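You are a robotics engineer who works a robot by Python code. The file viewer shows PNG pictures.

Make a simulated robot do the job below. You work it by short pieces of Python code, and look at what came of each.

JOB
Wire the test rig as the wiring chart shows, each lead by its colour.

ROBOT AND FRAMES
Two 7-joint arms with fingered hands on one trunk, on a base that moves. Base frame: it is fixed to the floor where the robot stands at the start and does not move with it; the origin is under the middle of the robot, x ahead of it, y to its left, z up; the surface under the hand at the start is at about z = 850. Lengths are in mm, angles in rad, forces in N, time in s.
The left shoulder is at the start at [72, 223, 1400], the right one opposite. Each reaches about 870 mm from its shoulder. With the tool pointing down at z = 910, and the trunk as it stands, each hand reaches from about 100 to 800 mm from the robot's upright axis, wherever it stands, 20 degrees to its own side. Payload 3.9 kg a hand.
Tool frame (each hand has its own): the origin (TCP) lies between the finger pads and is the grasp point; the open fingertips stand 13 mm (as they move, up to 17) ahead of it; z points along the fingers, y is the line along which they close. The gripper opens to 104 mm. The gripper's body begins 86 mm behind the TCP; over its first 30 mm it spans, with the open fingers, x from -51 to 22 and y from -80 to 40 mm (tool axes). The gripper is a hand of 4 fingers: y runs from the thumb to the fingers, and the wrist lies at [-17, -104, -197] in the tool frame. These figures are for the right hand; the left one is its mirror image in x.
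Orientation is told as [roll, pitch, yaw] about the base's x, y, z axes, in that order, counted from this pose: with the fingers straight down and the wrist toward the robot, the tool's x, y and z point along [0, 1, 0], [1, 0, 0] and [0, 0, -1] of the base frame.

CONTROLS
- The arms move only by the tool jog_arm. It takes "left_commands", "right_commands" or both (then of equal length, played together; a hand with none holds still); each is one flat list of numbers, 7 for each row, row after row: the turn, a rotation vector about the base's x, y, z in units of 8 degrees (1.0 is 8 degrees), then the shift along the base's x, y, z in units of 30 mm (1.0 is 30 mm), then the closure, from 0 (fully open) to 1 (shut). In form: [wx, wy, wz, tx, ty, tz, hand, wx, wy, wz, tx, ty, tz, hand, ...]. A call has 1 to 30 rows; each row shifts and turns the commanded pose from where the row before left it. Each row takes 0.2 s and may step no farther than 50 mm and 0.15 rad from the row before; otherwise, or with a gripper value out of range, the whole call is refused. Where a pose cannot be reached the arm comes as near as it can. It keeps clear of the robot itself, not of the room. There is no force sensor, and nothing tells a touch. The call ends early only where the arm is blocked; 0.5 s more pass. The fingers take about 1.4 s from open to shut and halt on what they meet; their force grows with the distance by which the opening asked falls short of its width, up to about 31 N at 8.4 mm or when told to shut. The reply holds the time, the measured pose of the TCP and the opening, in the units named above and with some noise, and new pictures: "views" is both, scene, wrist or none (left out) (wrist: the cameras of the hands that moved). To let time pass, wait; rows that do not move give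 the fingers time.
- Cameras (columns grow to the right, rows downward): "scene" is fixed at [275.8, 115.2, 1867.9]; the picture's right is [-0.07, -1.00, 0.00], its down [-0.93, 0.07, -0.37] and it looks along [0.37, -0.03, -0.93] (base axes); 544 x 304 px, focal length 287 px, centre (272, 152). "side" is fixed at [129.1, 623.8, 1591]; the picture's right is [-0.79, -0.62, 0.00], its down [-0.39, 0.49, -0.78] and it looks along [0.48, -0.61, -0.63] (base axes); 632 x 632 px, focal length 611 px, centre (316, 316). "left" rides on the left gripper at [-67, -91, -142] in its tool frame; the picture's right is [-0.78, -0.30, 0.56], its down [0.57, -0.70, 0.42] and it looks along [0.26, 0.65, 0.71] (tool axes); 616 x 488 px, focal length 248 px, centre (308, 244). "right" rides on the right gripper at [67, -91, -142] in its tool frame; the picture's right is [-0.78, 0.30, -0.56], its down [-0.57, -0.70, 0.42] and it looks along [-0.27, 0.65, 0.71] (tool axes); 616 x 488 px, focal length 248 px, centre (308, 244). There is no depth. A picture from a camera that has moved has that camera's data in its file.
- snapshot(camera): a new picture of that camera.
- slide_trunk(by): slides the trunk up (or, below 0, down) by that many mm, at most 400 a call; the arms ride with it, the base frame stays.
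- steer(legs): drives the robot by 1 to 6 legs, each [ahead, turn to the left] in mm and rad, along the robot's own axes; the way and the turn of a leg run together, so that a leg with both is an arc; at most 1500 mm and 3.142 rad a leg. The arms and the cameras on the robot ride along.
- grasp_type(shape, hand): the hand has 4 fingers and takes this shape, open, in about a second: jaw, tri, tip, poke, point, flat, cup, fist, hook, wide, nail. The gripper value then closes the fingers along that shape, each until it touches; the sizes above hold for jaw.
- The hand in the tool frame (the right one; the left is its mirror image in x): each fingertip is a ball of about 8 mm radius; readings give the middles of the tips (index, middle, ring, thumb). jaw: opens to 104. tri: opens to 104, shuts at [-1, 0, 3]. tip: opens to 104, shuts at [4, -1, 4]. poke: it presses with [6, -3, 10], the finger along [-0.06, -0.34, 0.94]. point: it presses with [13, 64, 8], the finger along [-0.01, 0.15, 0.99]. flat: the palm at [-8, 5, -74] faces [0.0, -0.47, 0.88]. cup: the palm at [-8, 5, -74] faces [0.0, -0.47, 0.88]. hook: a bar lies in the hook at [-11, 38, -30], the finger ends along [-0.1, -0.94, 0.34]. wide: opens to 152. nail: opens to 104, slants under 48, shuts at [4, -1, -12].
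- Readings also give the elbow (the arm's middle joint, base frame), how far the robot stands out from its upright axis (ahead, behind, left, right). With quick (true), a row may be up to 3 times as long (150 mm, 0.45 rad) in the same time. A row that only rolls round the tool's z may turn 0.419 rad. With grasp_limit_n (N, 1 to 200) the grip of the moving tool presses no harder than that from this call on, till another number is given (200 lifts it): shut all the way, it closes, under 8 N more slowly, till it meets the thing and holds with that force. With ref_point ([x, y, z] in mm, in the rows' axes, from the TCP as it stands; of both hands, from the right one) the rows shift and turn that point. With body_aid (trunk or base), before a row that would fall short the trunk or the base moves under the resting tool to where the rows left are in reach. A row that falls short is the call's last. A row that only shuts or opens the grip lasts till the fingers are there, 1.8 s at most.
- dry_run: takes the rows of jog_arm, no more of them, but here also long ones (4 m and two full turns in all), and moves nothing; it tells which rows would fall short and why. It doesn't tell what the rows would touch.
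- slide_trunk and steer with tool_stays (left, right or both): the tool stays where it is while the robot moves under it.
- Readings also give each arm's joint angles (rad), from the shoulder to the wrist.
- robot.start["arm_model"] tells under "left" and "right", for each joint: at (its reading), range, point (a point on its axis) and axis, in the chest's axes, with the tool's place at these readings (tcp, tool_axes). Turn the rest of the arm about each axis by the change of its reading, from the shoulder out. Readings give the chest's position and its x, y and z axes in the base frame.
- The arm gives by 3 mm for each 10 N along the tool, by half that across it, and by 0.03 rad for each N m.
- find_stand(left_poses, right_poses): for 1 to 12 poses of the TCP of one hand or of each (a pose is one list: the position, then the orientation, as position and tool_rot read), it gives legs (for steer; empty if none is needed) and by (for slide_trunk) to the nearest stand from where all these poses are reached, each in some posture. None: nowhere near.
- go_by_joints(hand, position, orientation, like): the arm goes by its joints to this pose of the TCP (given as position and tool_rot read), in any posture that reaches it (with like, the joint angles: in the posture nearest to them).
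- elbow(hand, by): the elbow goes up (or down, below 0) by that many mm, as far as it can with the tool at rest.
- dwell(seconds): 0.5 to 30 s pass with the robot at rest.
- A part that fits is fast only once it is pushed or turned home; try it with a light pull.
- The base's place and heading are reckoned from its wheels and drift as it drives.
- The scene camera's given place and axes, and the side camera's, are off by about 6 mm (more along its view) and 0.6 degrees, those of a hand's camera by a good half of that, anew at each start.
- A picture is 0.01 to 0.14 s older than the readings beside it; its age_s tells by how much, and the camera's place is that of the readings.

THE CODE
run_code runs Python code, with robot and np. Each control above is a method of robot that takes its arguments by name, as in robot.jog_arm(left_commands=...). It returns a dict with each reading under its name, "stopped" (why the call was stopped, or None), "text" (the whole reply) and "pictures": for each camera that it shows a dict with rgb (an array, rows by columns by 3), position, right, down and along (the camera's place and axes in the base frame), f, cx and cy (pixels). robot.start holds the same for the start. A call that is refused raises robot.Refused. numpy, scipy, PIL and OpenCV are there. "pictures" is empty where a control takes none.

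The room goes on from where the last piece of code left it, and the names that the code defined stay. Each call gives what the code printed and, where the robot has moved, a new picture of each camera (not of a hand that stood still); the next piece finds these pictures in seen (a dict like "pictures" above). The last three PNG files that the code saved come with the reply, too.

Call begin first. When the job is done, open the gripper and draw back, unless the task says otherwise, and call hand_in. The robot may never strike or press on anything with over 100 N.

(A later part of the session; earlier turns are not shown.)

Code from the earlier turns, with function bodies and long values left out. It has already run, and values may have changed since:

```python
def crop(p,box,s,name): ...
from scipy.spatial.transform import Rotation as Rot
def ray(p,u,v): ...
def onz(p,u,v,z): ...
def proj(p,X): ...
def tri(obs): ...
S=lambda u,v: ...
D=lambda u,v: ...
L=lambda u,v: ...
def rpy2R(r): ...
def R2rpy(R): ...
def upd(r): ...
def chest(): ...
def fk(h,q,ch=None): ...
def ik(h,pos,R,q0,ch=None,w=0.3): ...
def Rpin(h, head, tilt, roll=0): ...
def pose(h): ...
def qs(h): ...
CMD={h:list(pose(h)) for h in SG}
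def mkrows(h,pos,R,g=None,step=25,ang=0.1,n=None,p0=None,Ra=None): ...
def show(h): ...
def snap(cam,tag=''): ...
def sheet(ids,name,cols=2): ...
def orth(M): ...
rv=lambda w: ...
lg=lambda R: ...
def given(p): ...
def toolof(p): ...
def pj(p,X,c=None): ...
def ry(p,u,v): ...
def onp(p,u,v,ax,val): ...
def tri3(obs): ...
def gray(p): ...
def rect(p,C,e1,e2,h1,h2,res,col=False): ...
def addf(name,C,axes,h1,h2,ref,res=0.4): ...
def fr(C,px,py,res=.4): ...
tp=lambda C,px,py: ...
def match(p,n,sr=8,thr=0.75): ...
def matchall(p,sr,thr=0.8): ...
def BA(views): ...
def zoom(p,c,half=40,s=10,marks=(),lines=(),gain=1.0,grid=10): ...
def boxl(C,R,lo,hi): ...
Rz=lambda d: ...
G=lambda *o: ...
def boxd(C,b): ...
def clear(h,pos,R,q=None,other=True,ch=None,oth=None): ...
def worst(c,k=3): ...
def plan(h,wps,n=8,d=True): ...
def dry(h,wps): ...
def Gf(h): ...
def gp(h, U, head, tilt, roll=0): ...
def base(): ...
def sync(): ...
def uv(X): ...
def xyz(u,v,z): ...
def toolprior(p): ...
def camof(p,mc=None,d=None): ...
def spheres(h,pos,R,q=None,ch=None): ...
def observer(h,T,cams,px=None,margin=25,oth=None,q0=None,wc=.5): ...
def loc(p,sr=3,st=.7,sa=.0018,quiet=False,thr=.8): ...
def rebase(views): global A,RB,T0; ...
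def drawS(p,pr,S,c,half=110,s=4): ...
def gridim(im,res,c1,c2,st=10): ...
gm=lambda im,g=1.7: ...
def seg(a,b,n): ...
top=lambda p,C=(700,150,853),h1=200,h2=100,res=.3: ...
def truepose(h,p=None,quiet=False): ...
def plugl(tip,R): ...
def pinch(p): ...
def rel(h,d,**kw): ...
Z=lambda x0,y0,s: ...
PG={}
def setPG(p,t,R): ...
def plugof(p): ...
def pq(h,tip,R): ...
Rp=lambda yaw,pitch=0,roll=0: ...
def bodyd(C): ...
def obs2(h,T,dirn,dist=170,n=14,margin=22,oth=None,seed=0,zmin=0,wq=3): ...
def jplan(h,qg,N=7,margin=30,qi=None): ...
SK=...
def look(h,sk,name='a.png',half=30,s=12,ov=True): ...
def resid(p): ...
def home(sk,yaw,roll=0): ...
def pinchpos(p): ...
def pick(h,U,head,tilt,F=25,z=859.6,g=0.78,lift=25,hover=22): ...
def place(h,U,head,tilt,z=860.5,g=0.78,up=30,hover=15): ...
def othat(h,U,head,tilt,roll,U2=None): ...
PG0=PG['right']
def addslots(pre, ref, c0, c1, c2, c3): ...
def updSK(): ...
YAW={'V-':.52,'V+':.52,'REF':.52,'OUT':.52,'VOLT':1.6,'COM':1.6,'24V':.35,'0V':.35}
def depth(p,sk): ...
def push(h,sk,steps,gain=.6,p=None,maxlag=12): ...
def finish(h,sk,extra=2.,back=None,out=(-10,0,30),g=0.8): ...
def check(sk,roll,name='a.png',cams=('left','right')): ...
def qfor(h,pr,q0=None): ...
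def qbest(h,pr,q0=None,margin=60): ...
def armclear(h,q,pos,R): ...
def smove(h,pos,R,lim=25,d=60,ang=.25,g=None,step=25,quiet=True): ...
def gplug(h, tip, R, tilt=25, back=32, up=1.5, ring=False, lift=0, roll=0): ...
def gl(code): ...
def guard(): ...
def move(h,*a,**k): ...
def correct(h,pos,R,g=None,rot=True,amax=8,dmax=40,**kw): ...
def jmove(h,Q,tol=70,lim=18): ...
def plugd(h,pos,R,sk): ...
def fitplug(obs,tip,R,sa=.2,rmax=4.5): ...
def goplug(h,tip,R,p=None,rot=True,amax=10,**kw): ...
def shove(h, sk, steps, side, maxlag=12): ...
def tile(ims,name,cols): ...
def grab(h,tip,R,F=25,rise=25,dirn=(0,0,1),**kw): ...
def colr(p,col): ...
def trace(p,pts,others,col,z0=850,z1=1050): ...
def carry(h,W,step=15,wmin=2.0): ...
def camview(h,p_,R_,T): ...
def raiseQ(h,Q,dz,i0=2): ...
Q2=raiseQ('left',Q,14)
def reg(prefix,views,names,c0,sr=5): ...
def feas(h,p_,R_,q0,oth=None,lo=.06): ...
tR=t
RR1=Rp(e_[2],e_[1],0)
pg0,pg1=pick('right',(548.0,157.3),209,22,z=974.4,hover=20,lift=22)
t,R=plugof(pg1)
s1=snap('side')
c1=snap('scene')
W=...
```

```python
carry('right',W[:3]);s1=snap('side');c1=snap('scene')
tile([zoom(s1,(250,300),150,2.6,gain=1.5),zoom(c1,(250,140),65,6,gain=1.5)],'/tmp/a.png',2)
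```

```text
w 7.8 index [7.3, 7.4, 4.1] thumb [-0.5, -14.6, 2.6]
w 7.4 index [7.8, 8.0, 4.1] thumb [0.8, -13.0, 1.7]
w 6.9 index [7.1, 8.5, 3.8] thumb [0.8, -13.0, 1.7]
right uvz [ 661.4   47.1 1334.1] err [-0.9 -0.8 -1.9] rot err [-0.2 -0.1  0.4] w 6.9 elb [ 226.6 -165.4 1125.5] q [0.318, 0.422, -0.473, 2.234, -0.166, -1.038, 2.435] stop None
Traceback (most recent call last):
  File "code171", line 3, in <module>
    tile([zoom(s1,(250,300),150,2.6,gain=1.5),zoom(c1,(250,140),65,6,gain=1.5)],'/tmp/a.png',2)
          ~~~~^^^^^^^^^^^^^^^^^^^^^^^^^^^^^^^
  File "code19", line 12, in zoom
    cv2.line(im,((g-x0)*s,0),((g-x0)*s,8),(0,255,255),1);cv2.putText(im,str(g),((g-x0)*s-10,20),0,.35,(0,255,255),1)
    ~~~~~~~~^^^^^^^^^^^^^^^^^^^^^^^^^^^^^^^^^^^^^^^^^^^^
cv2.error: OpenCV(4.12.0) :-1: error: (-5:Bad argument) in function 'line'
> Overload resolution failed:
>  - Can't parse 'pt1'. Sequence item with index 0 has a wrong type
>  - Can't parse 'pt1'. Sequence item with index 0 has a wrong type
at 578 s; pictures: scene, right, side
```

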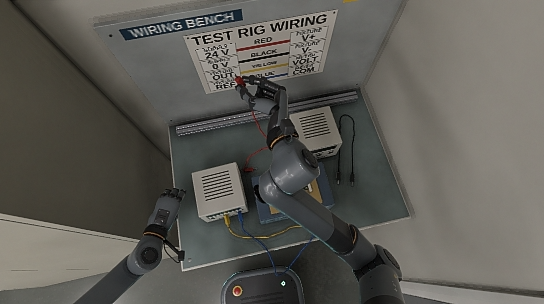

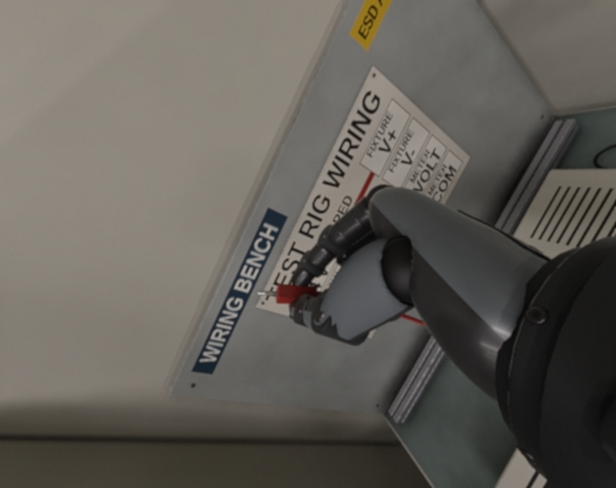

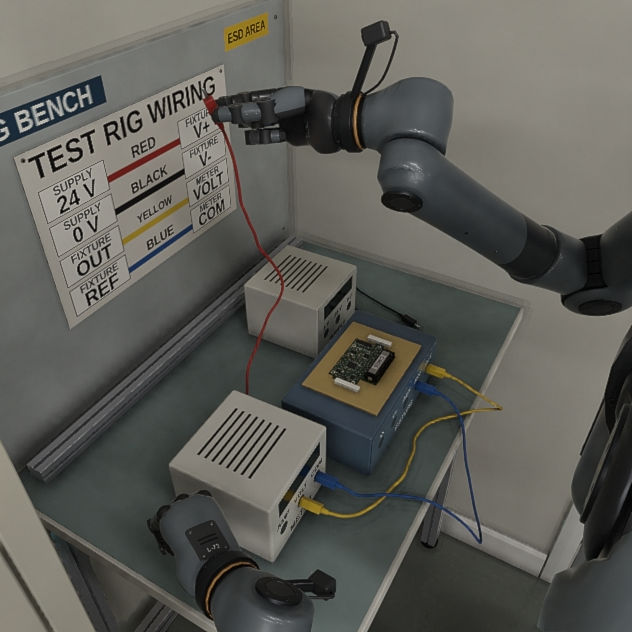

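```python
W=[gp('right',(685,60,1390),40,100),gp('right',(705,55,1435),40,104)]
plan('right',W)
carry('right',W[:1],step=10);s1=snap('side');c1=snap('scene')
carry('right',W[1:],step=10);upd(robot.dwell(seconds=1));s2=snap('side');c2=snap('scene')
tile([zoom(x,(240,340),100,3,gain=1.5) if x['cam']=='side' else zoom(x,(250,150),50,6,gain=1.5) for x in (s1,c1,s2,c2)],'/tmp/a.png',2)
```

```text
right q [0.42, 0.27, -0.48, 2.11, -0.38, -1.0, 2.58] e 0.0 elb [ 258.4 -123.  1125.7] min clear [(161.9, 'pcb', 40), (168.7, 'fix', 40), (170.9, 'back', 3)]
right q [0.54, 0.25, -0.42, 2.04, -0.34, -0.99, 2.59] e 0.0 elb [ 289.4 -115.9 1143.3] min clear [(150.7, 'back', 3), (153.9, 'pcb', 40), (163.9, 'fix', 40)]
every row is in reach
w 6.7 index [7.1, 8.5, 3.8] thumb [1.0, -13.0, 2.9]
right uvz [ 681.8   58.4 1380.5] err [-0.9 -0.2 -5. ] rot err [-0.2  0.   0.2] w 6.7 elb [ 255.3 -121.6 1122. ] q [0.41, 0.272, -0.482, 2.115, -0.38, -0.998, 2.574] stop None
w 6.6 index [6.5, 9.1, 4.4] thumb [1.0, -13.0, 2.9]
right uvz [ 701.6   53.7 1427.2] err [-1.5 -0.2 -3.1] rot err [-0.2  0.2  0.4] w 6.6 elb [ 287.4 -116.8 1140.3] q [0.525, 0.258, -0.421, 2.059, -0.326, -0.995, 2.578] stop None
at 583 s; pictures: scene, right, side, a.png
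```

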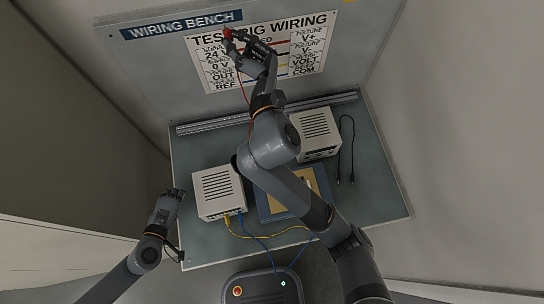

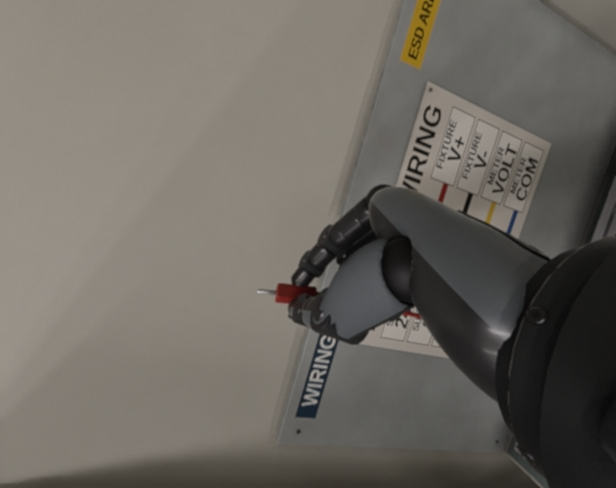

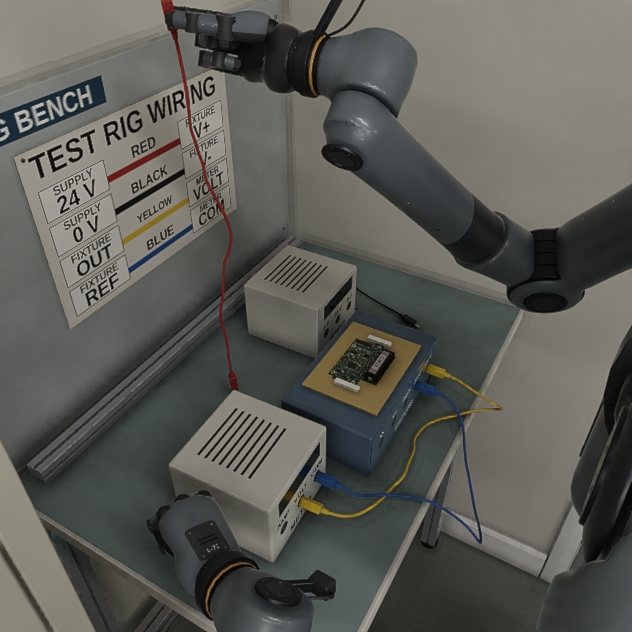

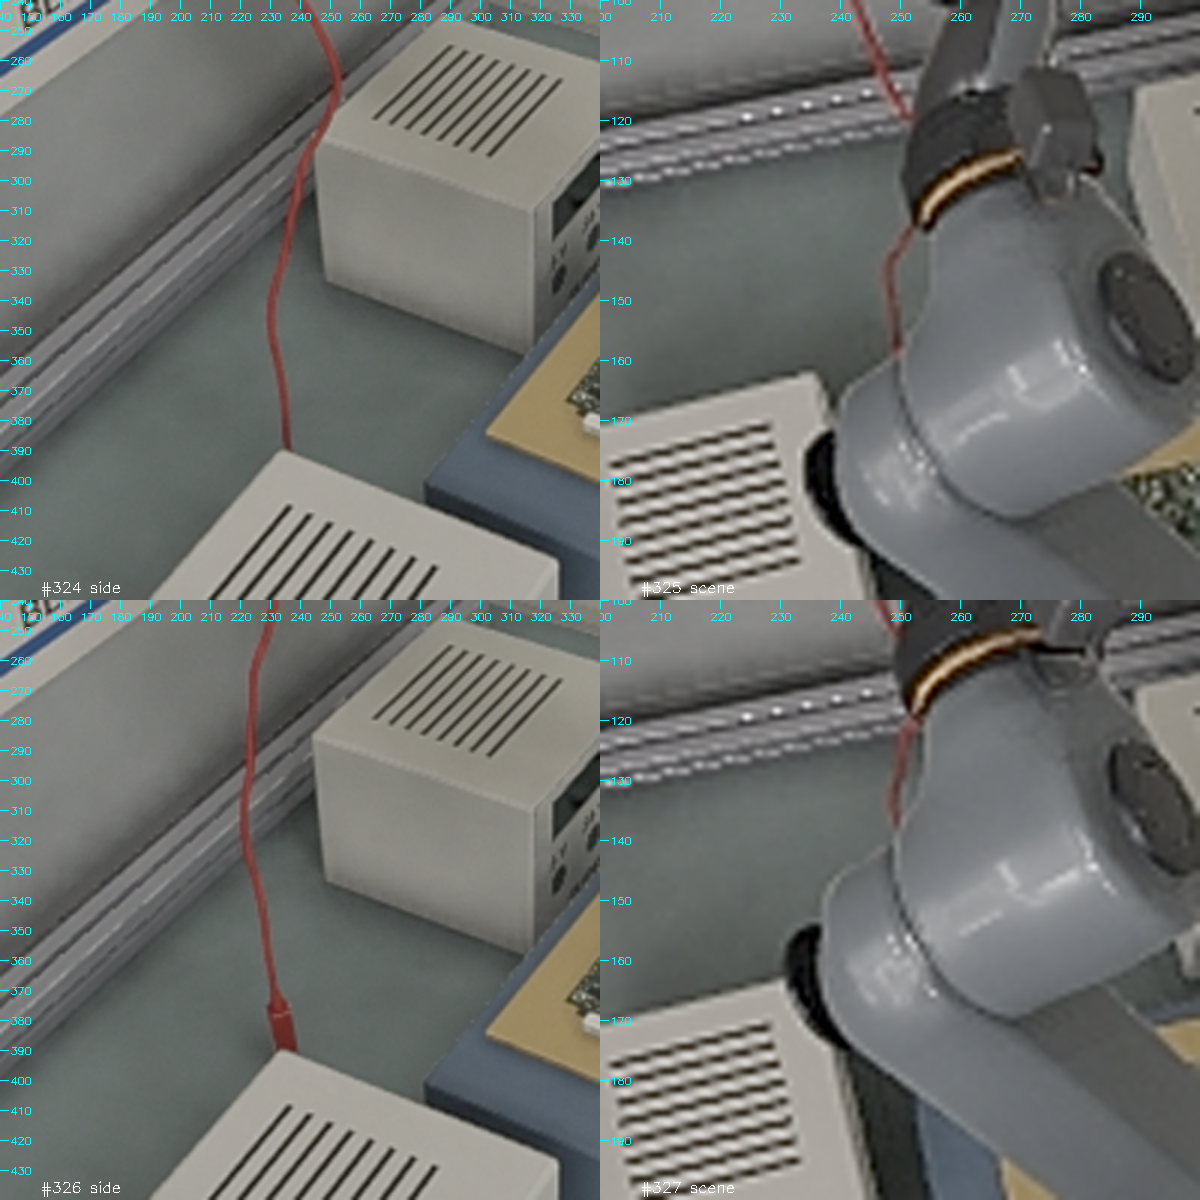

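```python
W=[gp('right',(715,60,1465),40,104),gp('right',(742,62,1465),40,104)]
plan('right',W)
carry('right',W,step=8);upd(robot.dwell(seconds=2.5));s2=snap('side');upd(robot.dwell(seconds=0.5));s3=snap('side');c2=snap('scene')
tile([zoom(x,(215,340),70,5,gain=1.5,marks=[(742,62,850),(742,62,880)]) for x in (s2,s3)],'/tmp/a.png',2)
```

```text
right q [0.63, 0.24, -0.4, 2.01, -0.29, -1.04, 2.57] e 0.0 elb [ 313.7 -109.3 1161.7] min clear [(140.7, 'back', 3), (153.9, 'pcb', 40), (164.5, 'fix', 40)]
right q [0.68, 0.23, -0.39, 1.9, -0.29, -0.99, 2.58] e 0.0 elb [ 325.6 -105.  1171.6] min clear [(113.7, 'back', 3), (155.5, 'pcb', 40), (168.3, 'fix', 40)]
every row is in reach
w 6.0 index [6.8, 7.4, 4.1] thumb [-0.5, -13.4, 3.2]
w 6.0 index [6.8, 7.4, 4.1] thumb [-0.5, -13.4, 3.2]
right uvz [ 737.9   60.6 1458.3] err [-2.1 -0.4 -2. ] rot err [-0.3  0.3  0.3] w 6.0 elb [ 323.5 -107.5 1169.2] q [0.677, 0.239, -0.389, 1.916, -0.274, -0.995, 2.573] stop None
at 591 s; pictures: scene, right, side, a.png
```

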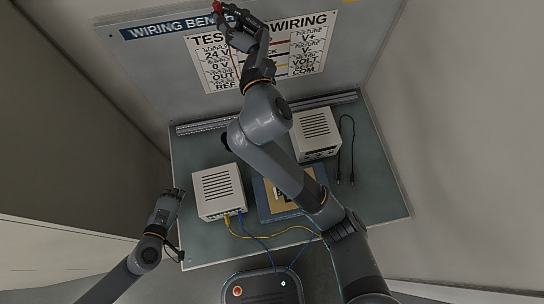

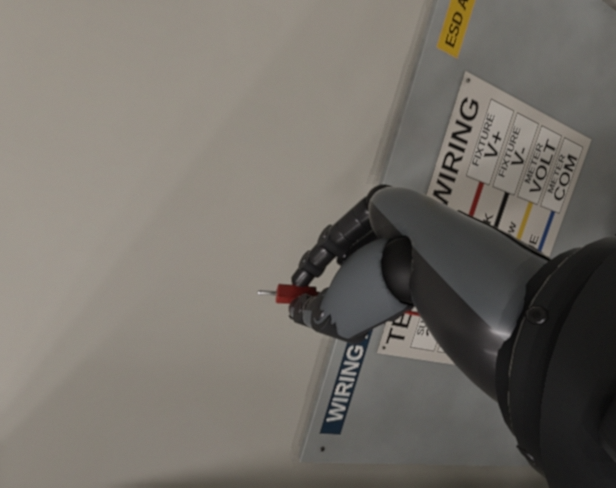

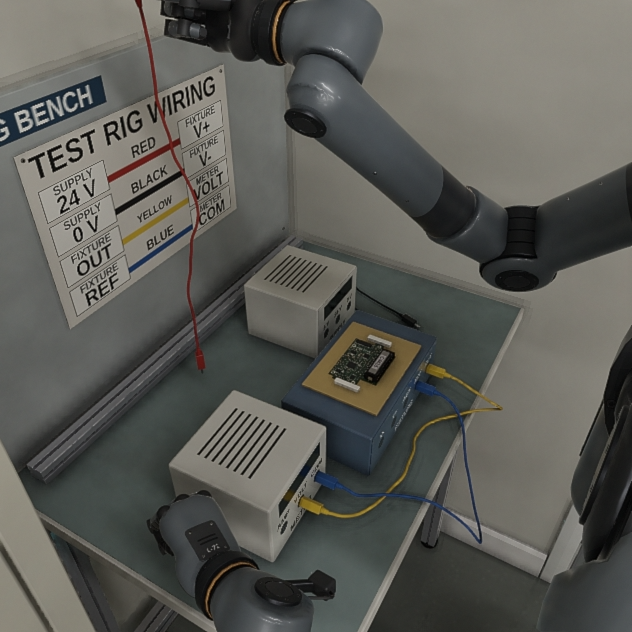

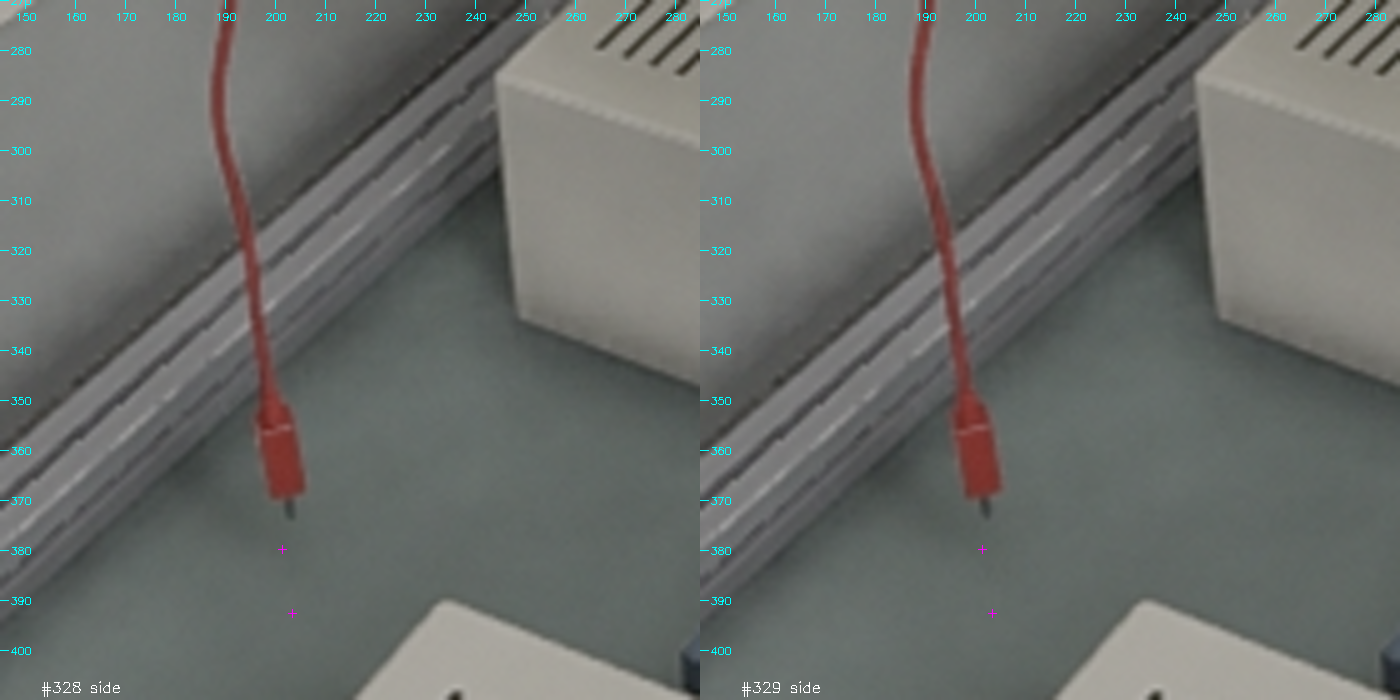

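```python
W=[gp('right',(742,62,1420),40,104),gp('right',(700,25,1400),42,100),gp('right',(655,-15,1355),48,92),gp('right',(620,-35,1275),65,72),gp('right',(580,-25,1180),100,48)]
plan('right',W)
carry('right',W[:3],step=9);s1=snap('side');carry('right',W[3:],step=12);s2=snap('side');c2=snap('scene')
tile([zoom(x,(235,350),70,5,gain=1.5,marks=[(742,62,850)]) for x in (s1,s2)],'/tmp/a.png',2)
```

```text
right q [0.58, 0.22, -0.42, 1.89, -0.37, -0.9, 2.63] e 0.0 elb [ 301.3 -105.8 1148.6] min clear [(113.7, 'back', 3), (151.1, 'pcb', 40), (162.2, 'fix', 40)]
right q [0.44, 0.36, -0.38, 2.11, -0.2, -0.95, 2.52] e 0.0 elb [ 263.  -148.7 1135.4] min clear [(118.9, 'back', 3), (151.9, 'pcb', 40), (162.6, 'fix', 40)]
right q [0.24, 0.58, -0.28, 2.31, 0.1, -0.93, 2.37] e 0.0 elb [ 199.5 -213.  1139.2] min clear [(142.0, 'wall', 40), (160.4, 'back', 3), (171.3, 'pcb', 40)]
right q [0.11, 1.0, -0.16, 2.35, 0.73, -0.82, 1.98] e 0.0 elb [ 149.  -301.3 1215. ] min clear [(53.7, 'wall', 40), (201.3, 'back', 3), (226.5, 'pcb', 41)]
right q [0.28, 1.21, -0.3, 2.17, 1.44, -0.89, 1.03] e 0.0 elb [ 175.5 -326.9 1275.8] min clear [(26.7, 'wall', 40), (201.7, 'sup', 29), (213.6, 'pcb', 29)]
every row is in reach
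w 6.7 index [6.5, 9.7, 4.3] thumb [0.6, -12.7, 1.4]
w 6.2 index [7.2, 8.3, 3.2] thumb [0.2, -12.4, 3.4]
w 6.1 index [7.2, 8.3, 3.2] thumb [0.2, -12.4, 3.4]
right uvz [ 650.7  -17.9 1349.4] err [-1.8 -0.9 -1.5] rot err [ 0.  -0.2  0.4] w 6.1 elb [ 196.  -215.4 1142.7] q [0.223, 0.599, -0.283, 2.309, 0.108, -0.906, 2.379] stop None
w 6.1 index [7.2, 8.3, 3.2] thumb [0.2, -12.4, 3.4]
elbow (24.7, 'wall') [ 156.3 -332.8 1282.7]
w 5.8 index [7.2, 8.3, 3.2] thumb [0.3, -12.7, 2.6]
right uvz [ 580.3  -29.9 1176.5] err [-0.4  0.3 -2.8] rot err [-0.1  0.   0.5] w 5.8 elb [ 175.8 -331.3 1288.9] q [0.29, 1.253, -0.335, 2.175, 1.464, -0.843, 1.018] stop None
at 605 s; pictures: scene, right, side, a.png
```

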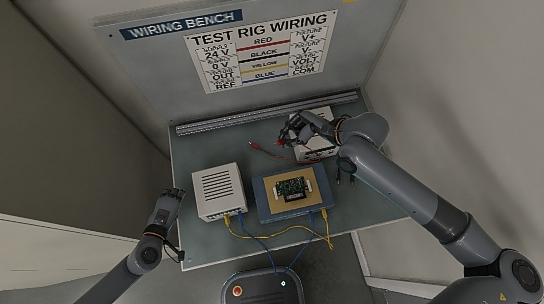

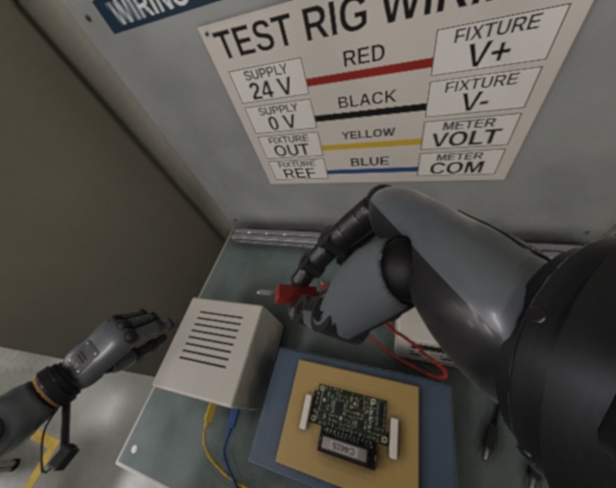

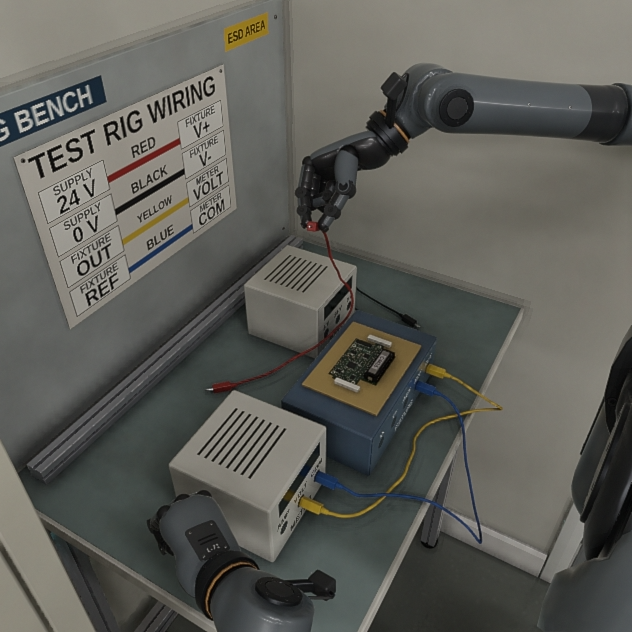

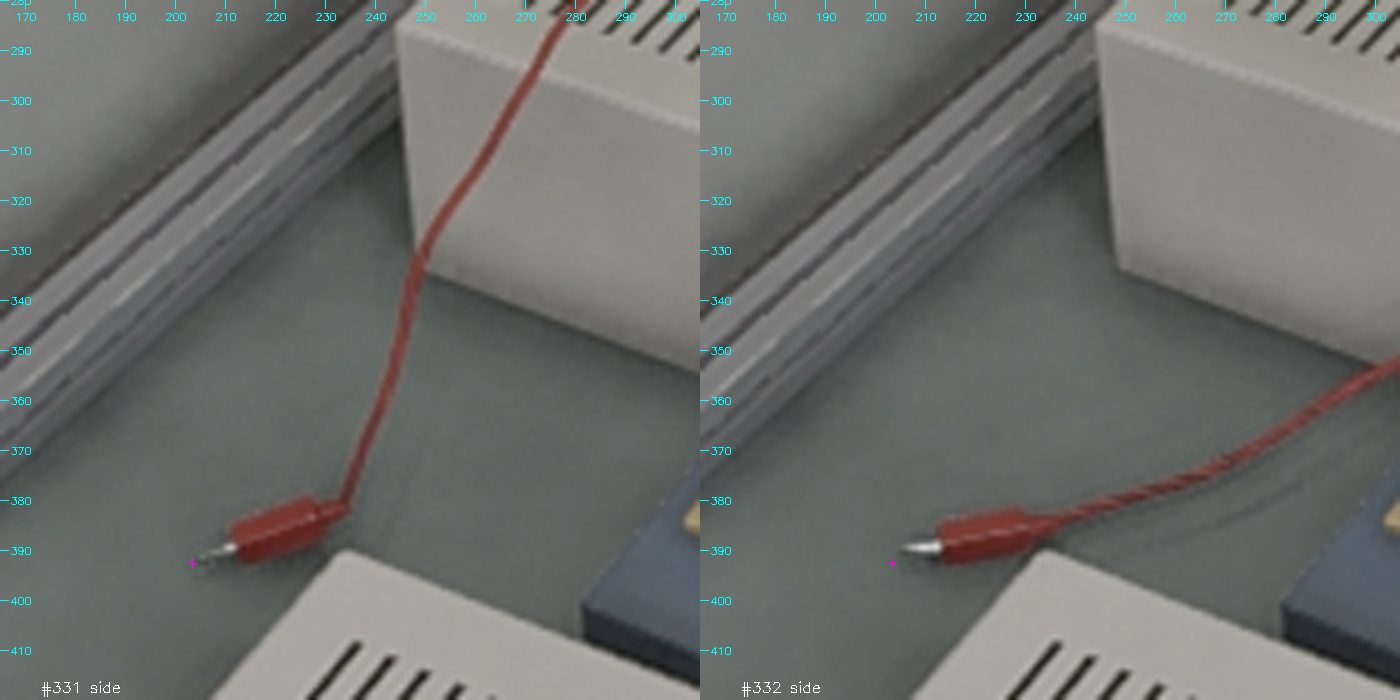

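```python
upd(robot.elbow(hand='right',by=-70));show('right')
PG['right']=(PG0[0].copy(),PG0[1].copy())
W=[gp('right',(500,30,1090),100,32),gp('right',(410,60,1000),85,25,5),gp('right',(380,40,960),45,25,15),pq('right',SK['V+']+[-24,4,40],Rp(5,0,22))]
plan('right',W)
for roll in (10,20,30):
    p_,R_=pq('right',SK['V+']+[14,0,0],Rp(YAW['V+'],0,roll));print(roll,feas('right',p_,R_,[-.3,.1,-.8,1.9,-.5,-1.7,2.6]),plugd('right',p_,R_,'REF'))
```

```text
right uvz [ 580.4  -30.1 1176.8] err [-0.3  0.1 -2.5] rot err [-0.1 -0.1  0.4] w 5.8 elb [ 172.8 -295.9 1219.9] q [0.208, 0.977, -0.162, 2.164, 1.319, -1.091, 0.97] stop None
right q [0.02, 0.94, -0.46, 2.43, 0.66, -1.09, 1.18] e 0.0 elb [ 126.9 -285.  1193.9] min clear [(58.8, 'wall', 40), (126.0, 'pcb', 0), (141.0, 'met', 0)]
right q [-0.23, 0.77, -0.82, 2.45, -0.07, -1.23, 1.49] e 0.0 elb [  51.9 -237.8 1154.2] min clear [(39.8, 'pcb', 0), (55.7, 'fix', 0), (74.4, 'wall', 40)]
right q [-0.42, 0.49, -0.84, 2.35, -0.38, -1.49, 1.97] e 0.0 elb [  -4.6 -157.4 1125.9] min clear [(25.0, 'pcb', 3), (31.2, 'fix', 3), (79.8, 'met', 2)]
right q [-0.54, 0.18, -0.68, 2.26, -0.4, -1.67, 2.39] e 0.0 elb [ -26.8  -69.  1116.4] min clear [(31.8, 'fix', 3), (37.5, 'pcb', 4), (71.6, 'table', 0)]
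every row is in reach
10 e0 lim0.29(q6) [(8.5, 'fix', 9)] (36.3, 6)
20 e0 lim0.37(q6) [(8.5, 'fix', 9)] (29.5, 6)
30 e0 lim0.40(q4) [(8.5, 'fix', 9)] (23.1, 7)
at 607 s; pictures: scene, side
```

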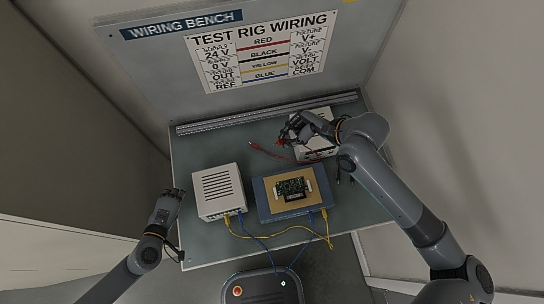

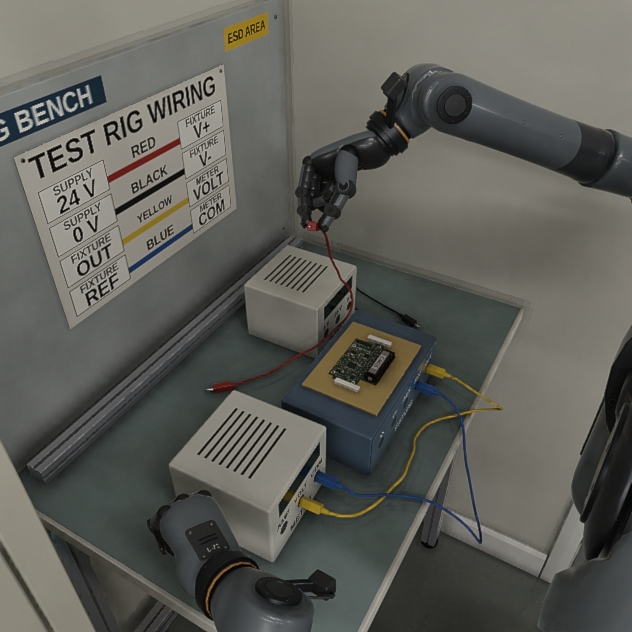

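```python
carry('right',W[:2],step=15);pr=loc(snap('right'))
```

```text
w 6.6 index [7.2, 8.3, 3.2] thumb [0.7, -14.2, 3.4]
w 7.7 index [7.2, 8.3, 3.2] thumb [0.0, -13.3, 2.4]
right uvz [ 409.4   53.4 1000.3] err [ 0.2 -1.6 -1.2] rot err [-0.   0.3  0.3] w 7.7 elb [  49.  -237.7 1153.3] q [-0.234, 0.777, -0.815, 2.456, -0.063, -1.229, 1.487] stop None
loc 334 right 38 med 0.09 max 0.49 [-0.3 -0.   0.1] [-0.6  0.  -1.7]
at 614 s; pictures: scene, right, side
```

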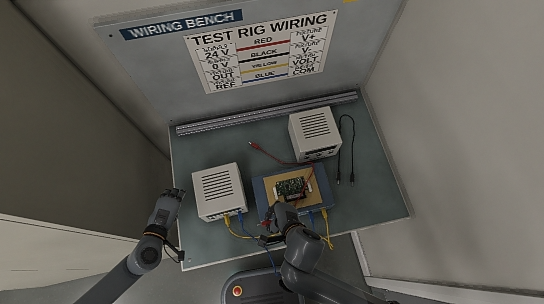

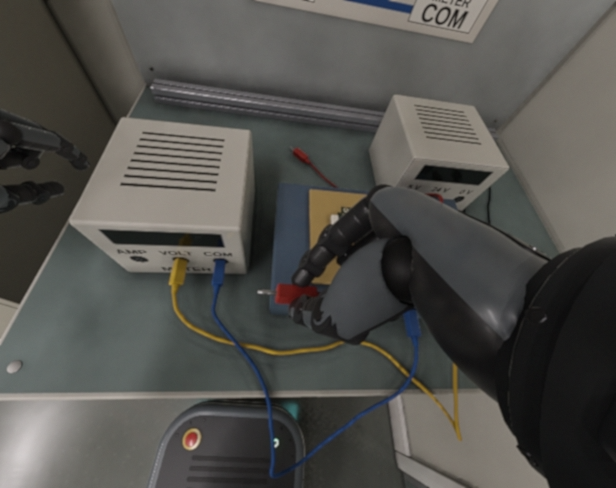

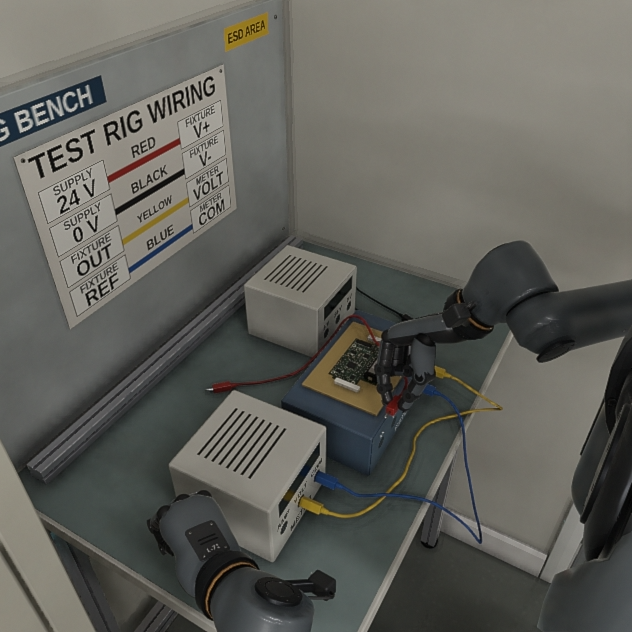

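```python
carry('right',W[2:],step=12);pr=loc(snap('right'))
p_,R_=pq('right',SK['V+']+[14,0,0],Rp(0,0,22));q,e=ik('right',p_,R_,qs('right'));C1,r1=spheres('right',p_,R_,q);C2,r2=spheres('right',*CMD['right'],qs('right'))
oth=(np.vstack([C1,C2]),np.r_[r1,r2])
O=obs2('left',SK['V+']+[-10,0,0],(-.5,1,.42),oth=oth,margin=26,dist=210,n=16,zmin=990,wq=1.5,seed=2)
```

```text
w 7.7 index [7.2, 8.3, 3.2] thumb [0.0, -13.3, 2.4]
w 7.7 index [7.2, 8.3, 3.2] thumb [0.0, -12.7, 2.7]
right uvz [366.4  -1.9 937.7] err [ 0.  -0.5 -0. ] rot err [0.2 0.2 0.5] w 7.7 elb [ -21.8  -84.9 1116.8] q [-0.525, 0.222, -0.691, 2.274, -0.367, -1.682, 2.421] stop None
loc 335 right 12 med 0.19 max 1.85 [-0.5  0.2  0.3] [-0.7  0.7  1.1]
0 cost 1 cam [328. 177. 966.] px [501. 121.] tcp [ 485.   98. 1008.] toolz [ 0.9 -0.2 -0.4] q [0.08, 0.69, -1.07, 1.82, -1.83, -0.47, 1.4] [(25.9, 'met', 11), (37.5, 'arm', 10), (56.1, 'pcb', 0)]
1 cost 1 cam [326. 183. 971.] px [471. 143.] tcp [ 476.   87. 1005.] toolz [ 0.9 -0.3 -0.4] q [0.1, 0.7, -1.08, 1.84, -1.78, -0.37, 1.29] [(26.0, 'arm', 10), (26.9, 'met', 11), (46.9, 'pcb', 0)]
2 cost 4 cam [320. 192. 970.] px [502.  89.] tcp [ 467.  108. 1035.] toolz [ 1.  -0.2 -0.2] q [-0.09, 0.66, -0.93, 1.9, -2.13, -0.41, 1.36] [(26.1, 'arm', 25), (55.7, 'met', 1), (81.9, 'pcb', 3)]
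3 cost 7 cam [344. 156. 968.] px [475. 141.] tcp [495.  58. 993.] toolz [ 0.9 -0.2 -0.5] q [-0.06, 0.45, -0.79, 1.79, -2.31, -0.03, 1.65] [(25.8, 'arm', 10), (26.0, 'met', 14), (26.0, 'pcb', 0)]
at 620 s; pictures: scene, right, side
```

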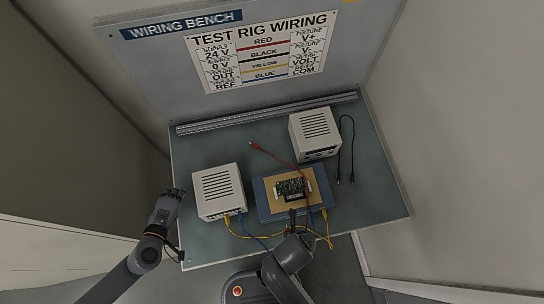

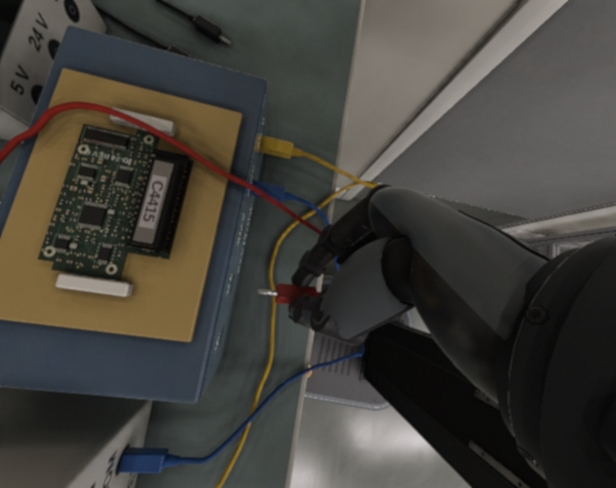

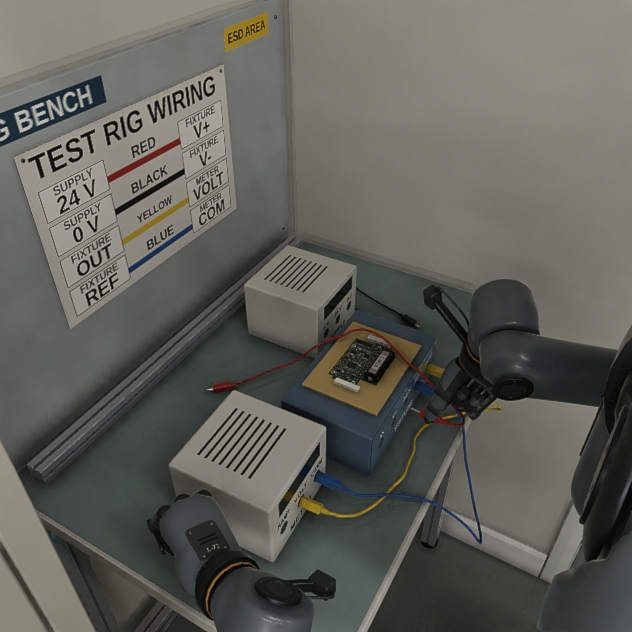

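```python
qg=O[0][2].copy()
Qn=np.vstack([qs('left'),Q2[2:7],qg]);
for i in range(len(Qn)-1):
    print([worst(clear('left',*fk('left',q)[:2],q),1) for q in (Qn[i]*.5+Qn[i+1]*.5,Qn[i+1])])
dry('left',[fk('left',q)[:2] for q in Qn[1:]])
jmove('left',Qn)
carry('right',[pq('right',SK['V+']+[-18,0,1],Rp(YAW['V+'],0,22))],step=10)
a,p=look('right','V+','/tmp/a.png')
```

```text
[[(26.9, 'met', 3)], [(33.8, 'met', 0)]]
[[(31.9, 'met', 0)], [(36.1, 'met', 1)]]
[[(33.5, 'met', 1)], [(41.0, 'met', 1)]]
[[(43.9, 'met', 1)], [(47.4, 'met', 1)]]
[[(47.0, 'met', 1)], [(47.5, 'met', 1)]]
[[(32.8, 'met', 1)], [(25.9, 'met', 11)]]
every row is in reach
left uvz [ 485.2   95.9 1008.3] err [-0.8 -1.4  2. ] rot err [ 0.3  0.2 -0.2] w 22.0 elb [ 193.8  545.3 1133. ] q [0.061, 0.679, -1.051, 1.824, -1.836, -0.445, 1.386] stop None
[(26.7, 'met', 11), (55.5, 'pcb', 0), (62.5, 'fix', 1)]
w 7.3 index [6.8, 8.5, 3.5] thumb [0.3, -13.3, 1.9]
right uvz [370.9  -3.1 896.5] err [-1.  -1.2 -2.2] rot err [0.1 0.2 0.3] w 7.3 elb [ -15.8  -82.3 1111.3] q [-0.501, 0.213, -0.679, 2.138, -0.354, -1.6, 2.55] stop None
loc 336 left 16 med 0.15 max 0.40 [-0.4  0.1  0.2] [2.5 1.3 1.4]
loc 337 right 5 med 0.26 max 1.52 [0.  0.8 0.2] [-0.5  0.8  0.2]
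tip [406.9  -0.  891. ] tip-socket [-18.6  -1.2  -1. ] rpy [22.1  0.2  0. ] w 7.3
at 627 s; pictures: scene, right, left, side, a.png
```

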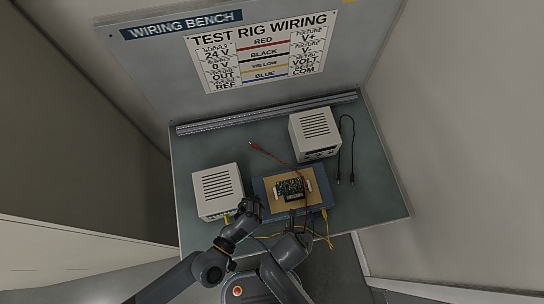

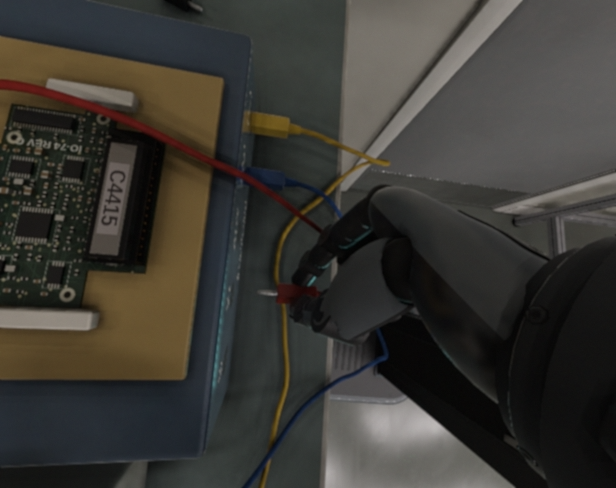

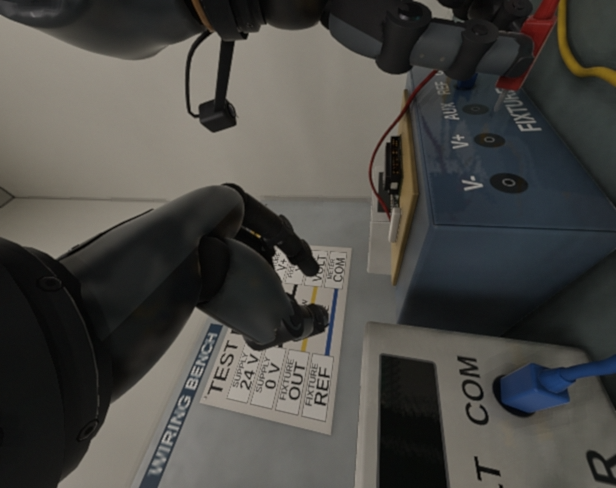

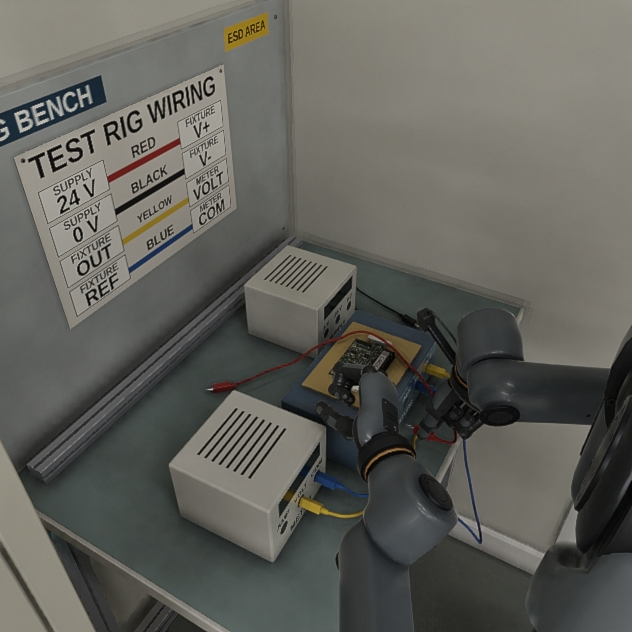

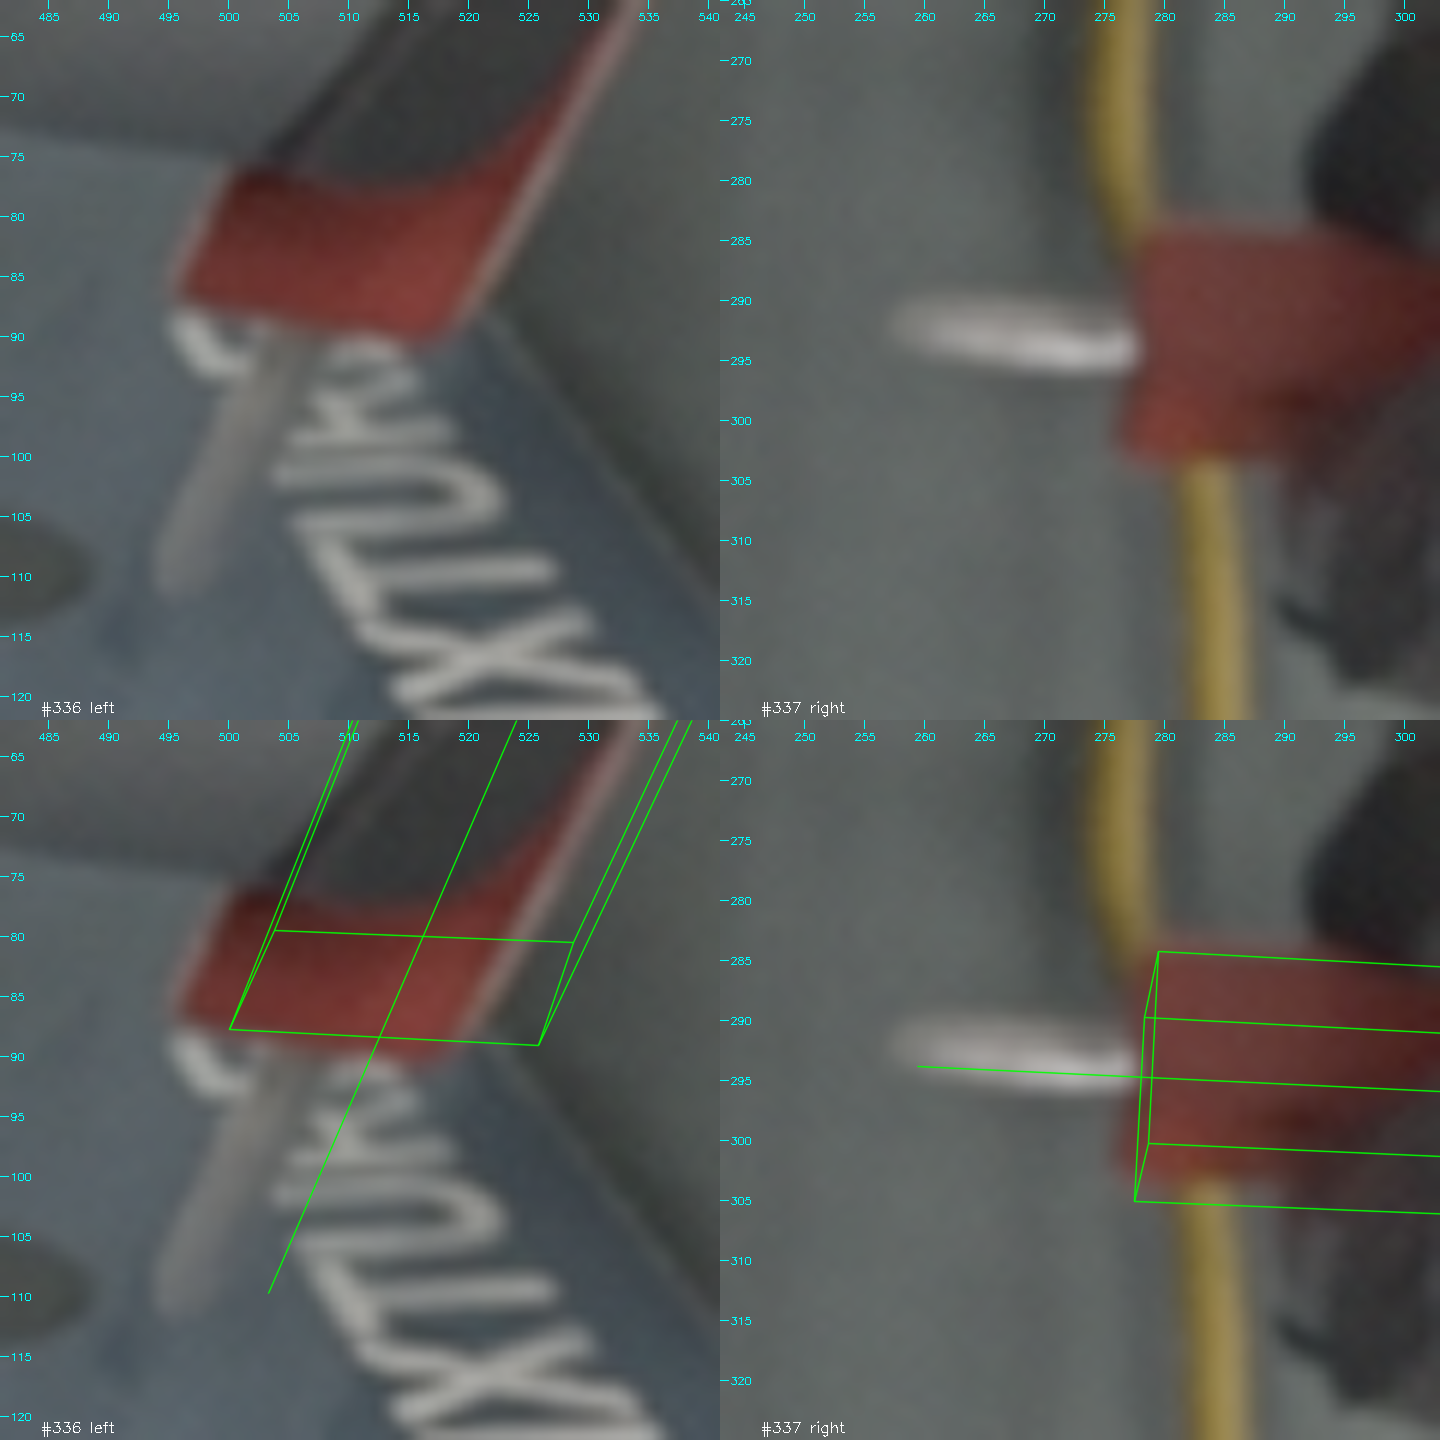

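```python
t,R=plugof(p)
t,R=fitplug([(a,'tip',495.6,112.3),(a,'axis',504.6,91),(a,'axis',499.5,103),(p,'tip',257.4,291.7),(p,'base',277.6,293.3),(a,'flt',495.5,87.3),(a,'lb',519.5,88.5),(a,'lb',533,62.5),(p,'rt',290,284),(p,'rt',279,283.2)],t,R,sa=.1)
setPG(p,t,R);roll=Rot.from_matrix(R).as_euler('xyz',degrees=True)[0];print(PG['right'][0],Rot.from_matrix(PG['right'][1]).as_euler('xyz',degrees=True))
goplug('right',SK['V+']+[-8,0,0],Rp(YAW['V+'],0,roll))
goplug('right',SK['V+']+[-4,0,0],Rp(YAW['V+'],0,roll));show('right')
a,p=look('right','V+','/tmp/a.png',half=30,s=12)
```

```text
plug tip [408.3  -1.3 894.4] roll,pitch(down+),yaw [20.  -3.2 -0.1] res [[-0.5, -2.1], [-1.0], [0.1], [0.3, 1.2], [-1.7, -0.4], [-0.6, 1.3], [-0.1], [0.1], [0.3], [-0.0]]
[ 29.9 -12.8  17.5] [178.  -20.6 -22.6]
loc 338 right 5 med 0.25 max 1.55 [0.  0.8 0.2] [-0.5  0.8  0.3]
step [ 9.4  2.6 -0.4] [ 0.   3.2 -0.2]
loc 339 right 7 med 0.14 max 0.69 [-0.8  1.1 -0. ] [1.5 0.5 2.7]
step [ 4.3 -0.5 -1.4] [-0.3  0.  -0.3]
right uvz [385.7  -1.  895.2] err [ 0.1 -1.  -1.8] rot err [0.1 0.2 0.3] w 7.3 elb [   8.1  -70.8 1102.5] q [-0.426, 0.161, -0.653, 2.089, -0.323, -1.688, 2.522] stop None
loc 340 left 13 med 0.15 max 0.30 [-1.2  0.3 -0.8] [1.1 1.4 0.8]
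loc 341 right 7 med 0.28 max 0.97 [-0.2  0.3  0.8] [1.  1.1 0.6]
tip [421.8   0.2 891.8] tip-socket [-3.7 -1.  -0.2] rpy [19.7  0.1 -0.6] w 7.3
at 629 s; pictures: scene, right, side, a.png
```

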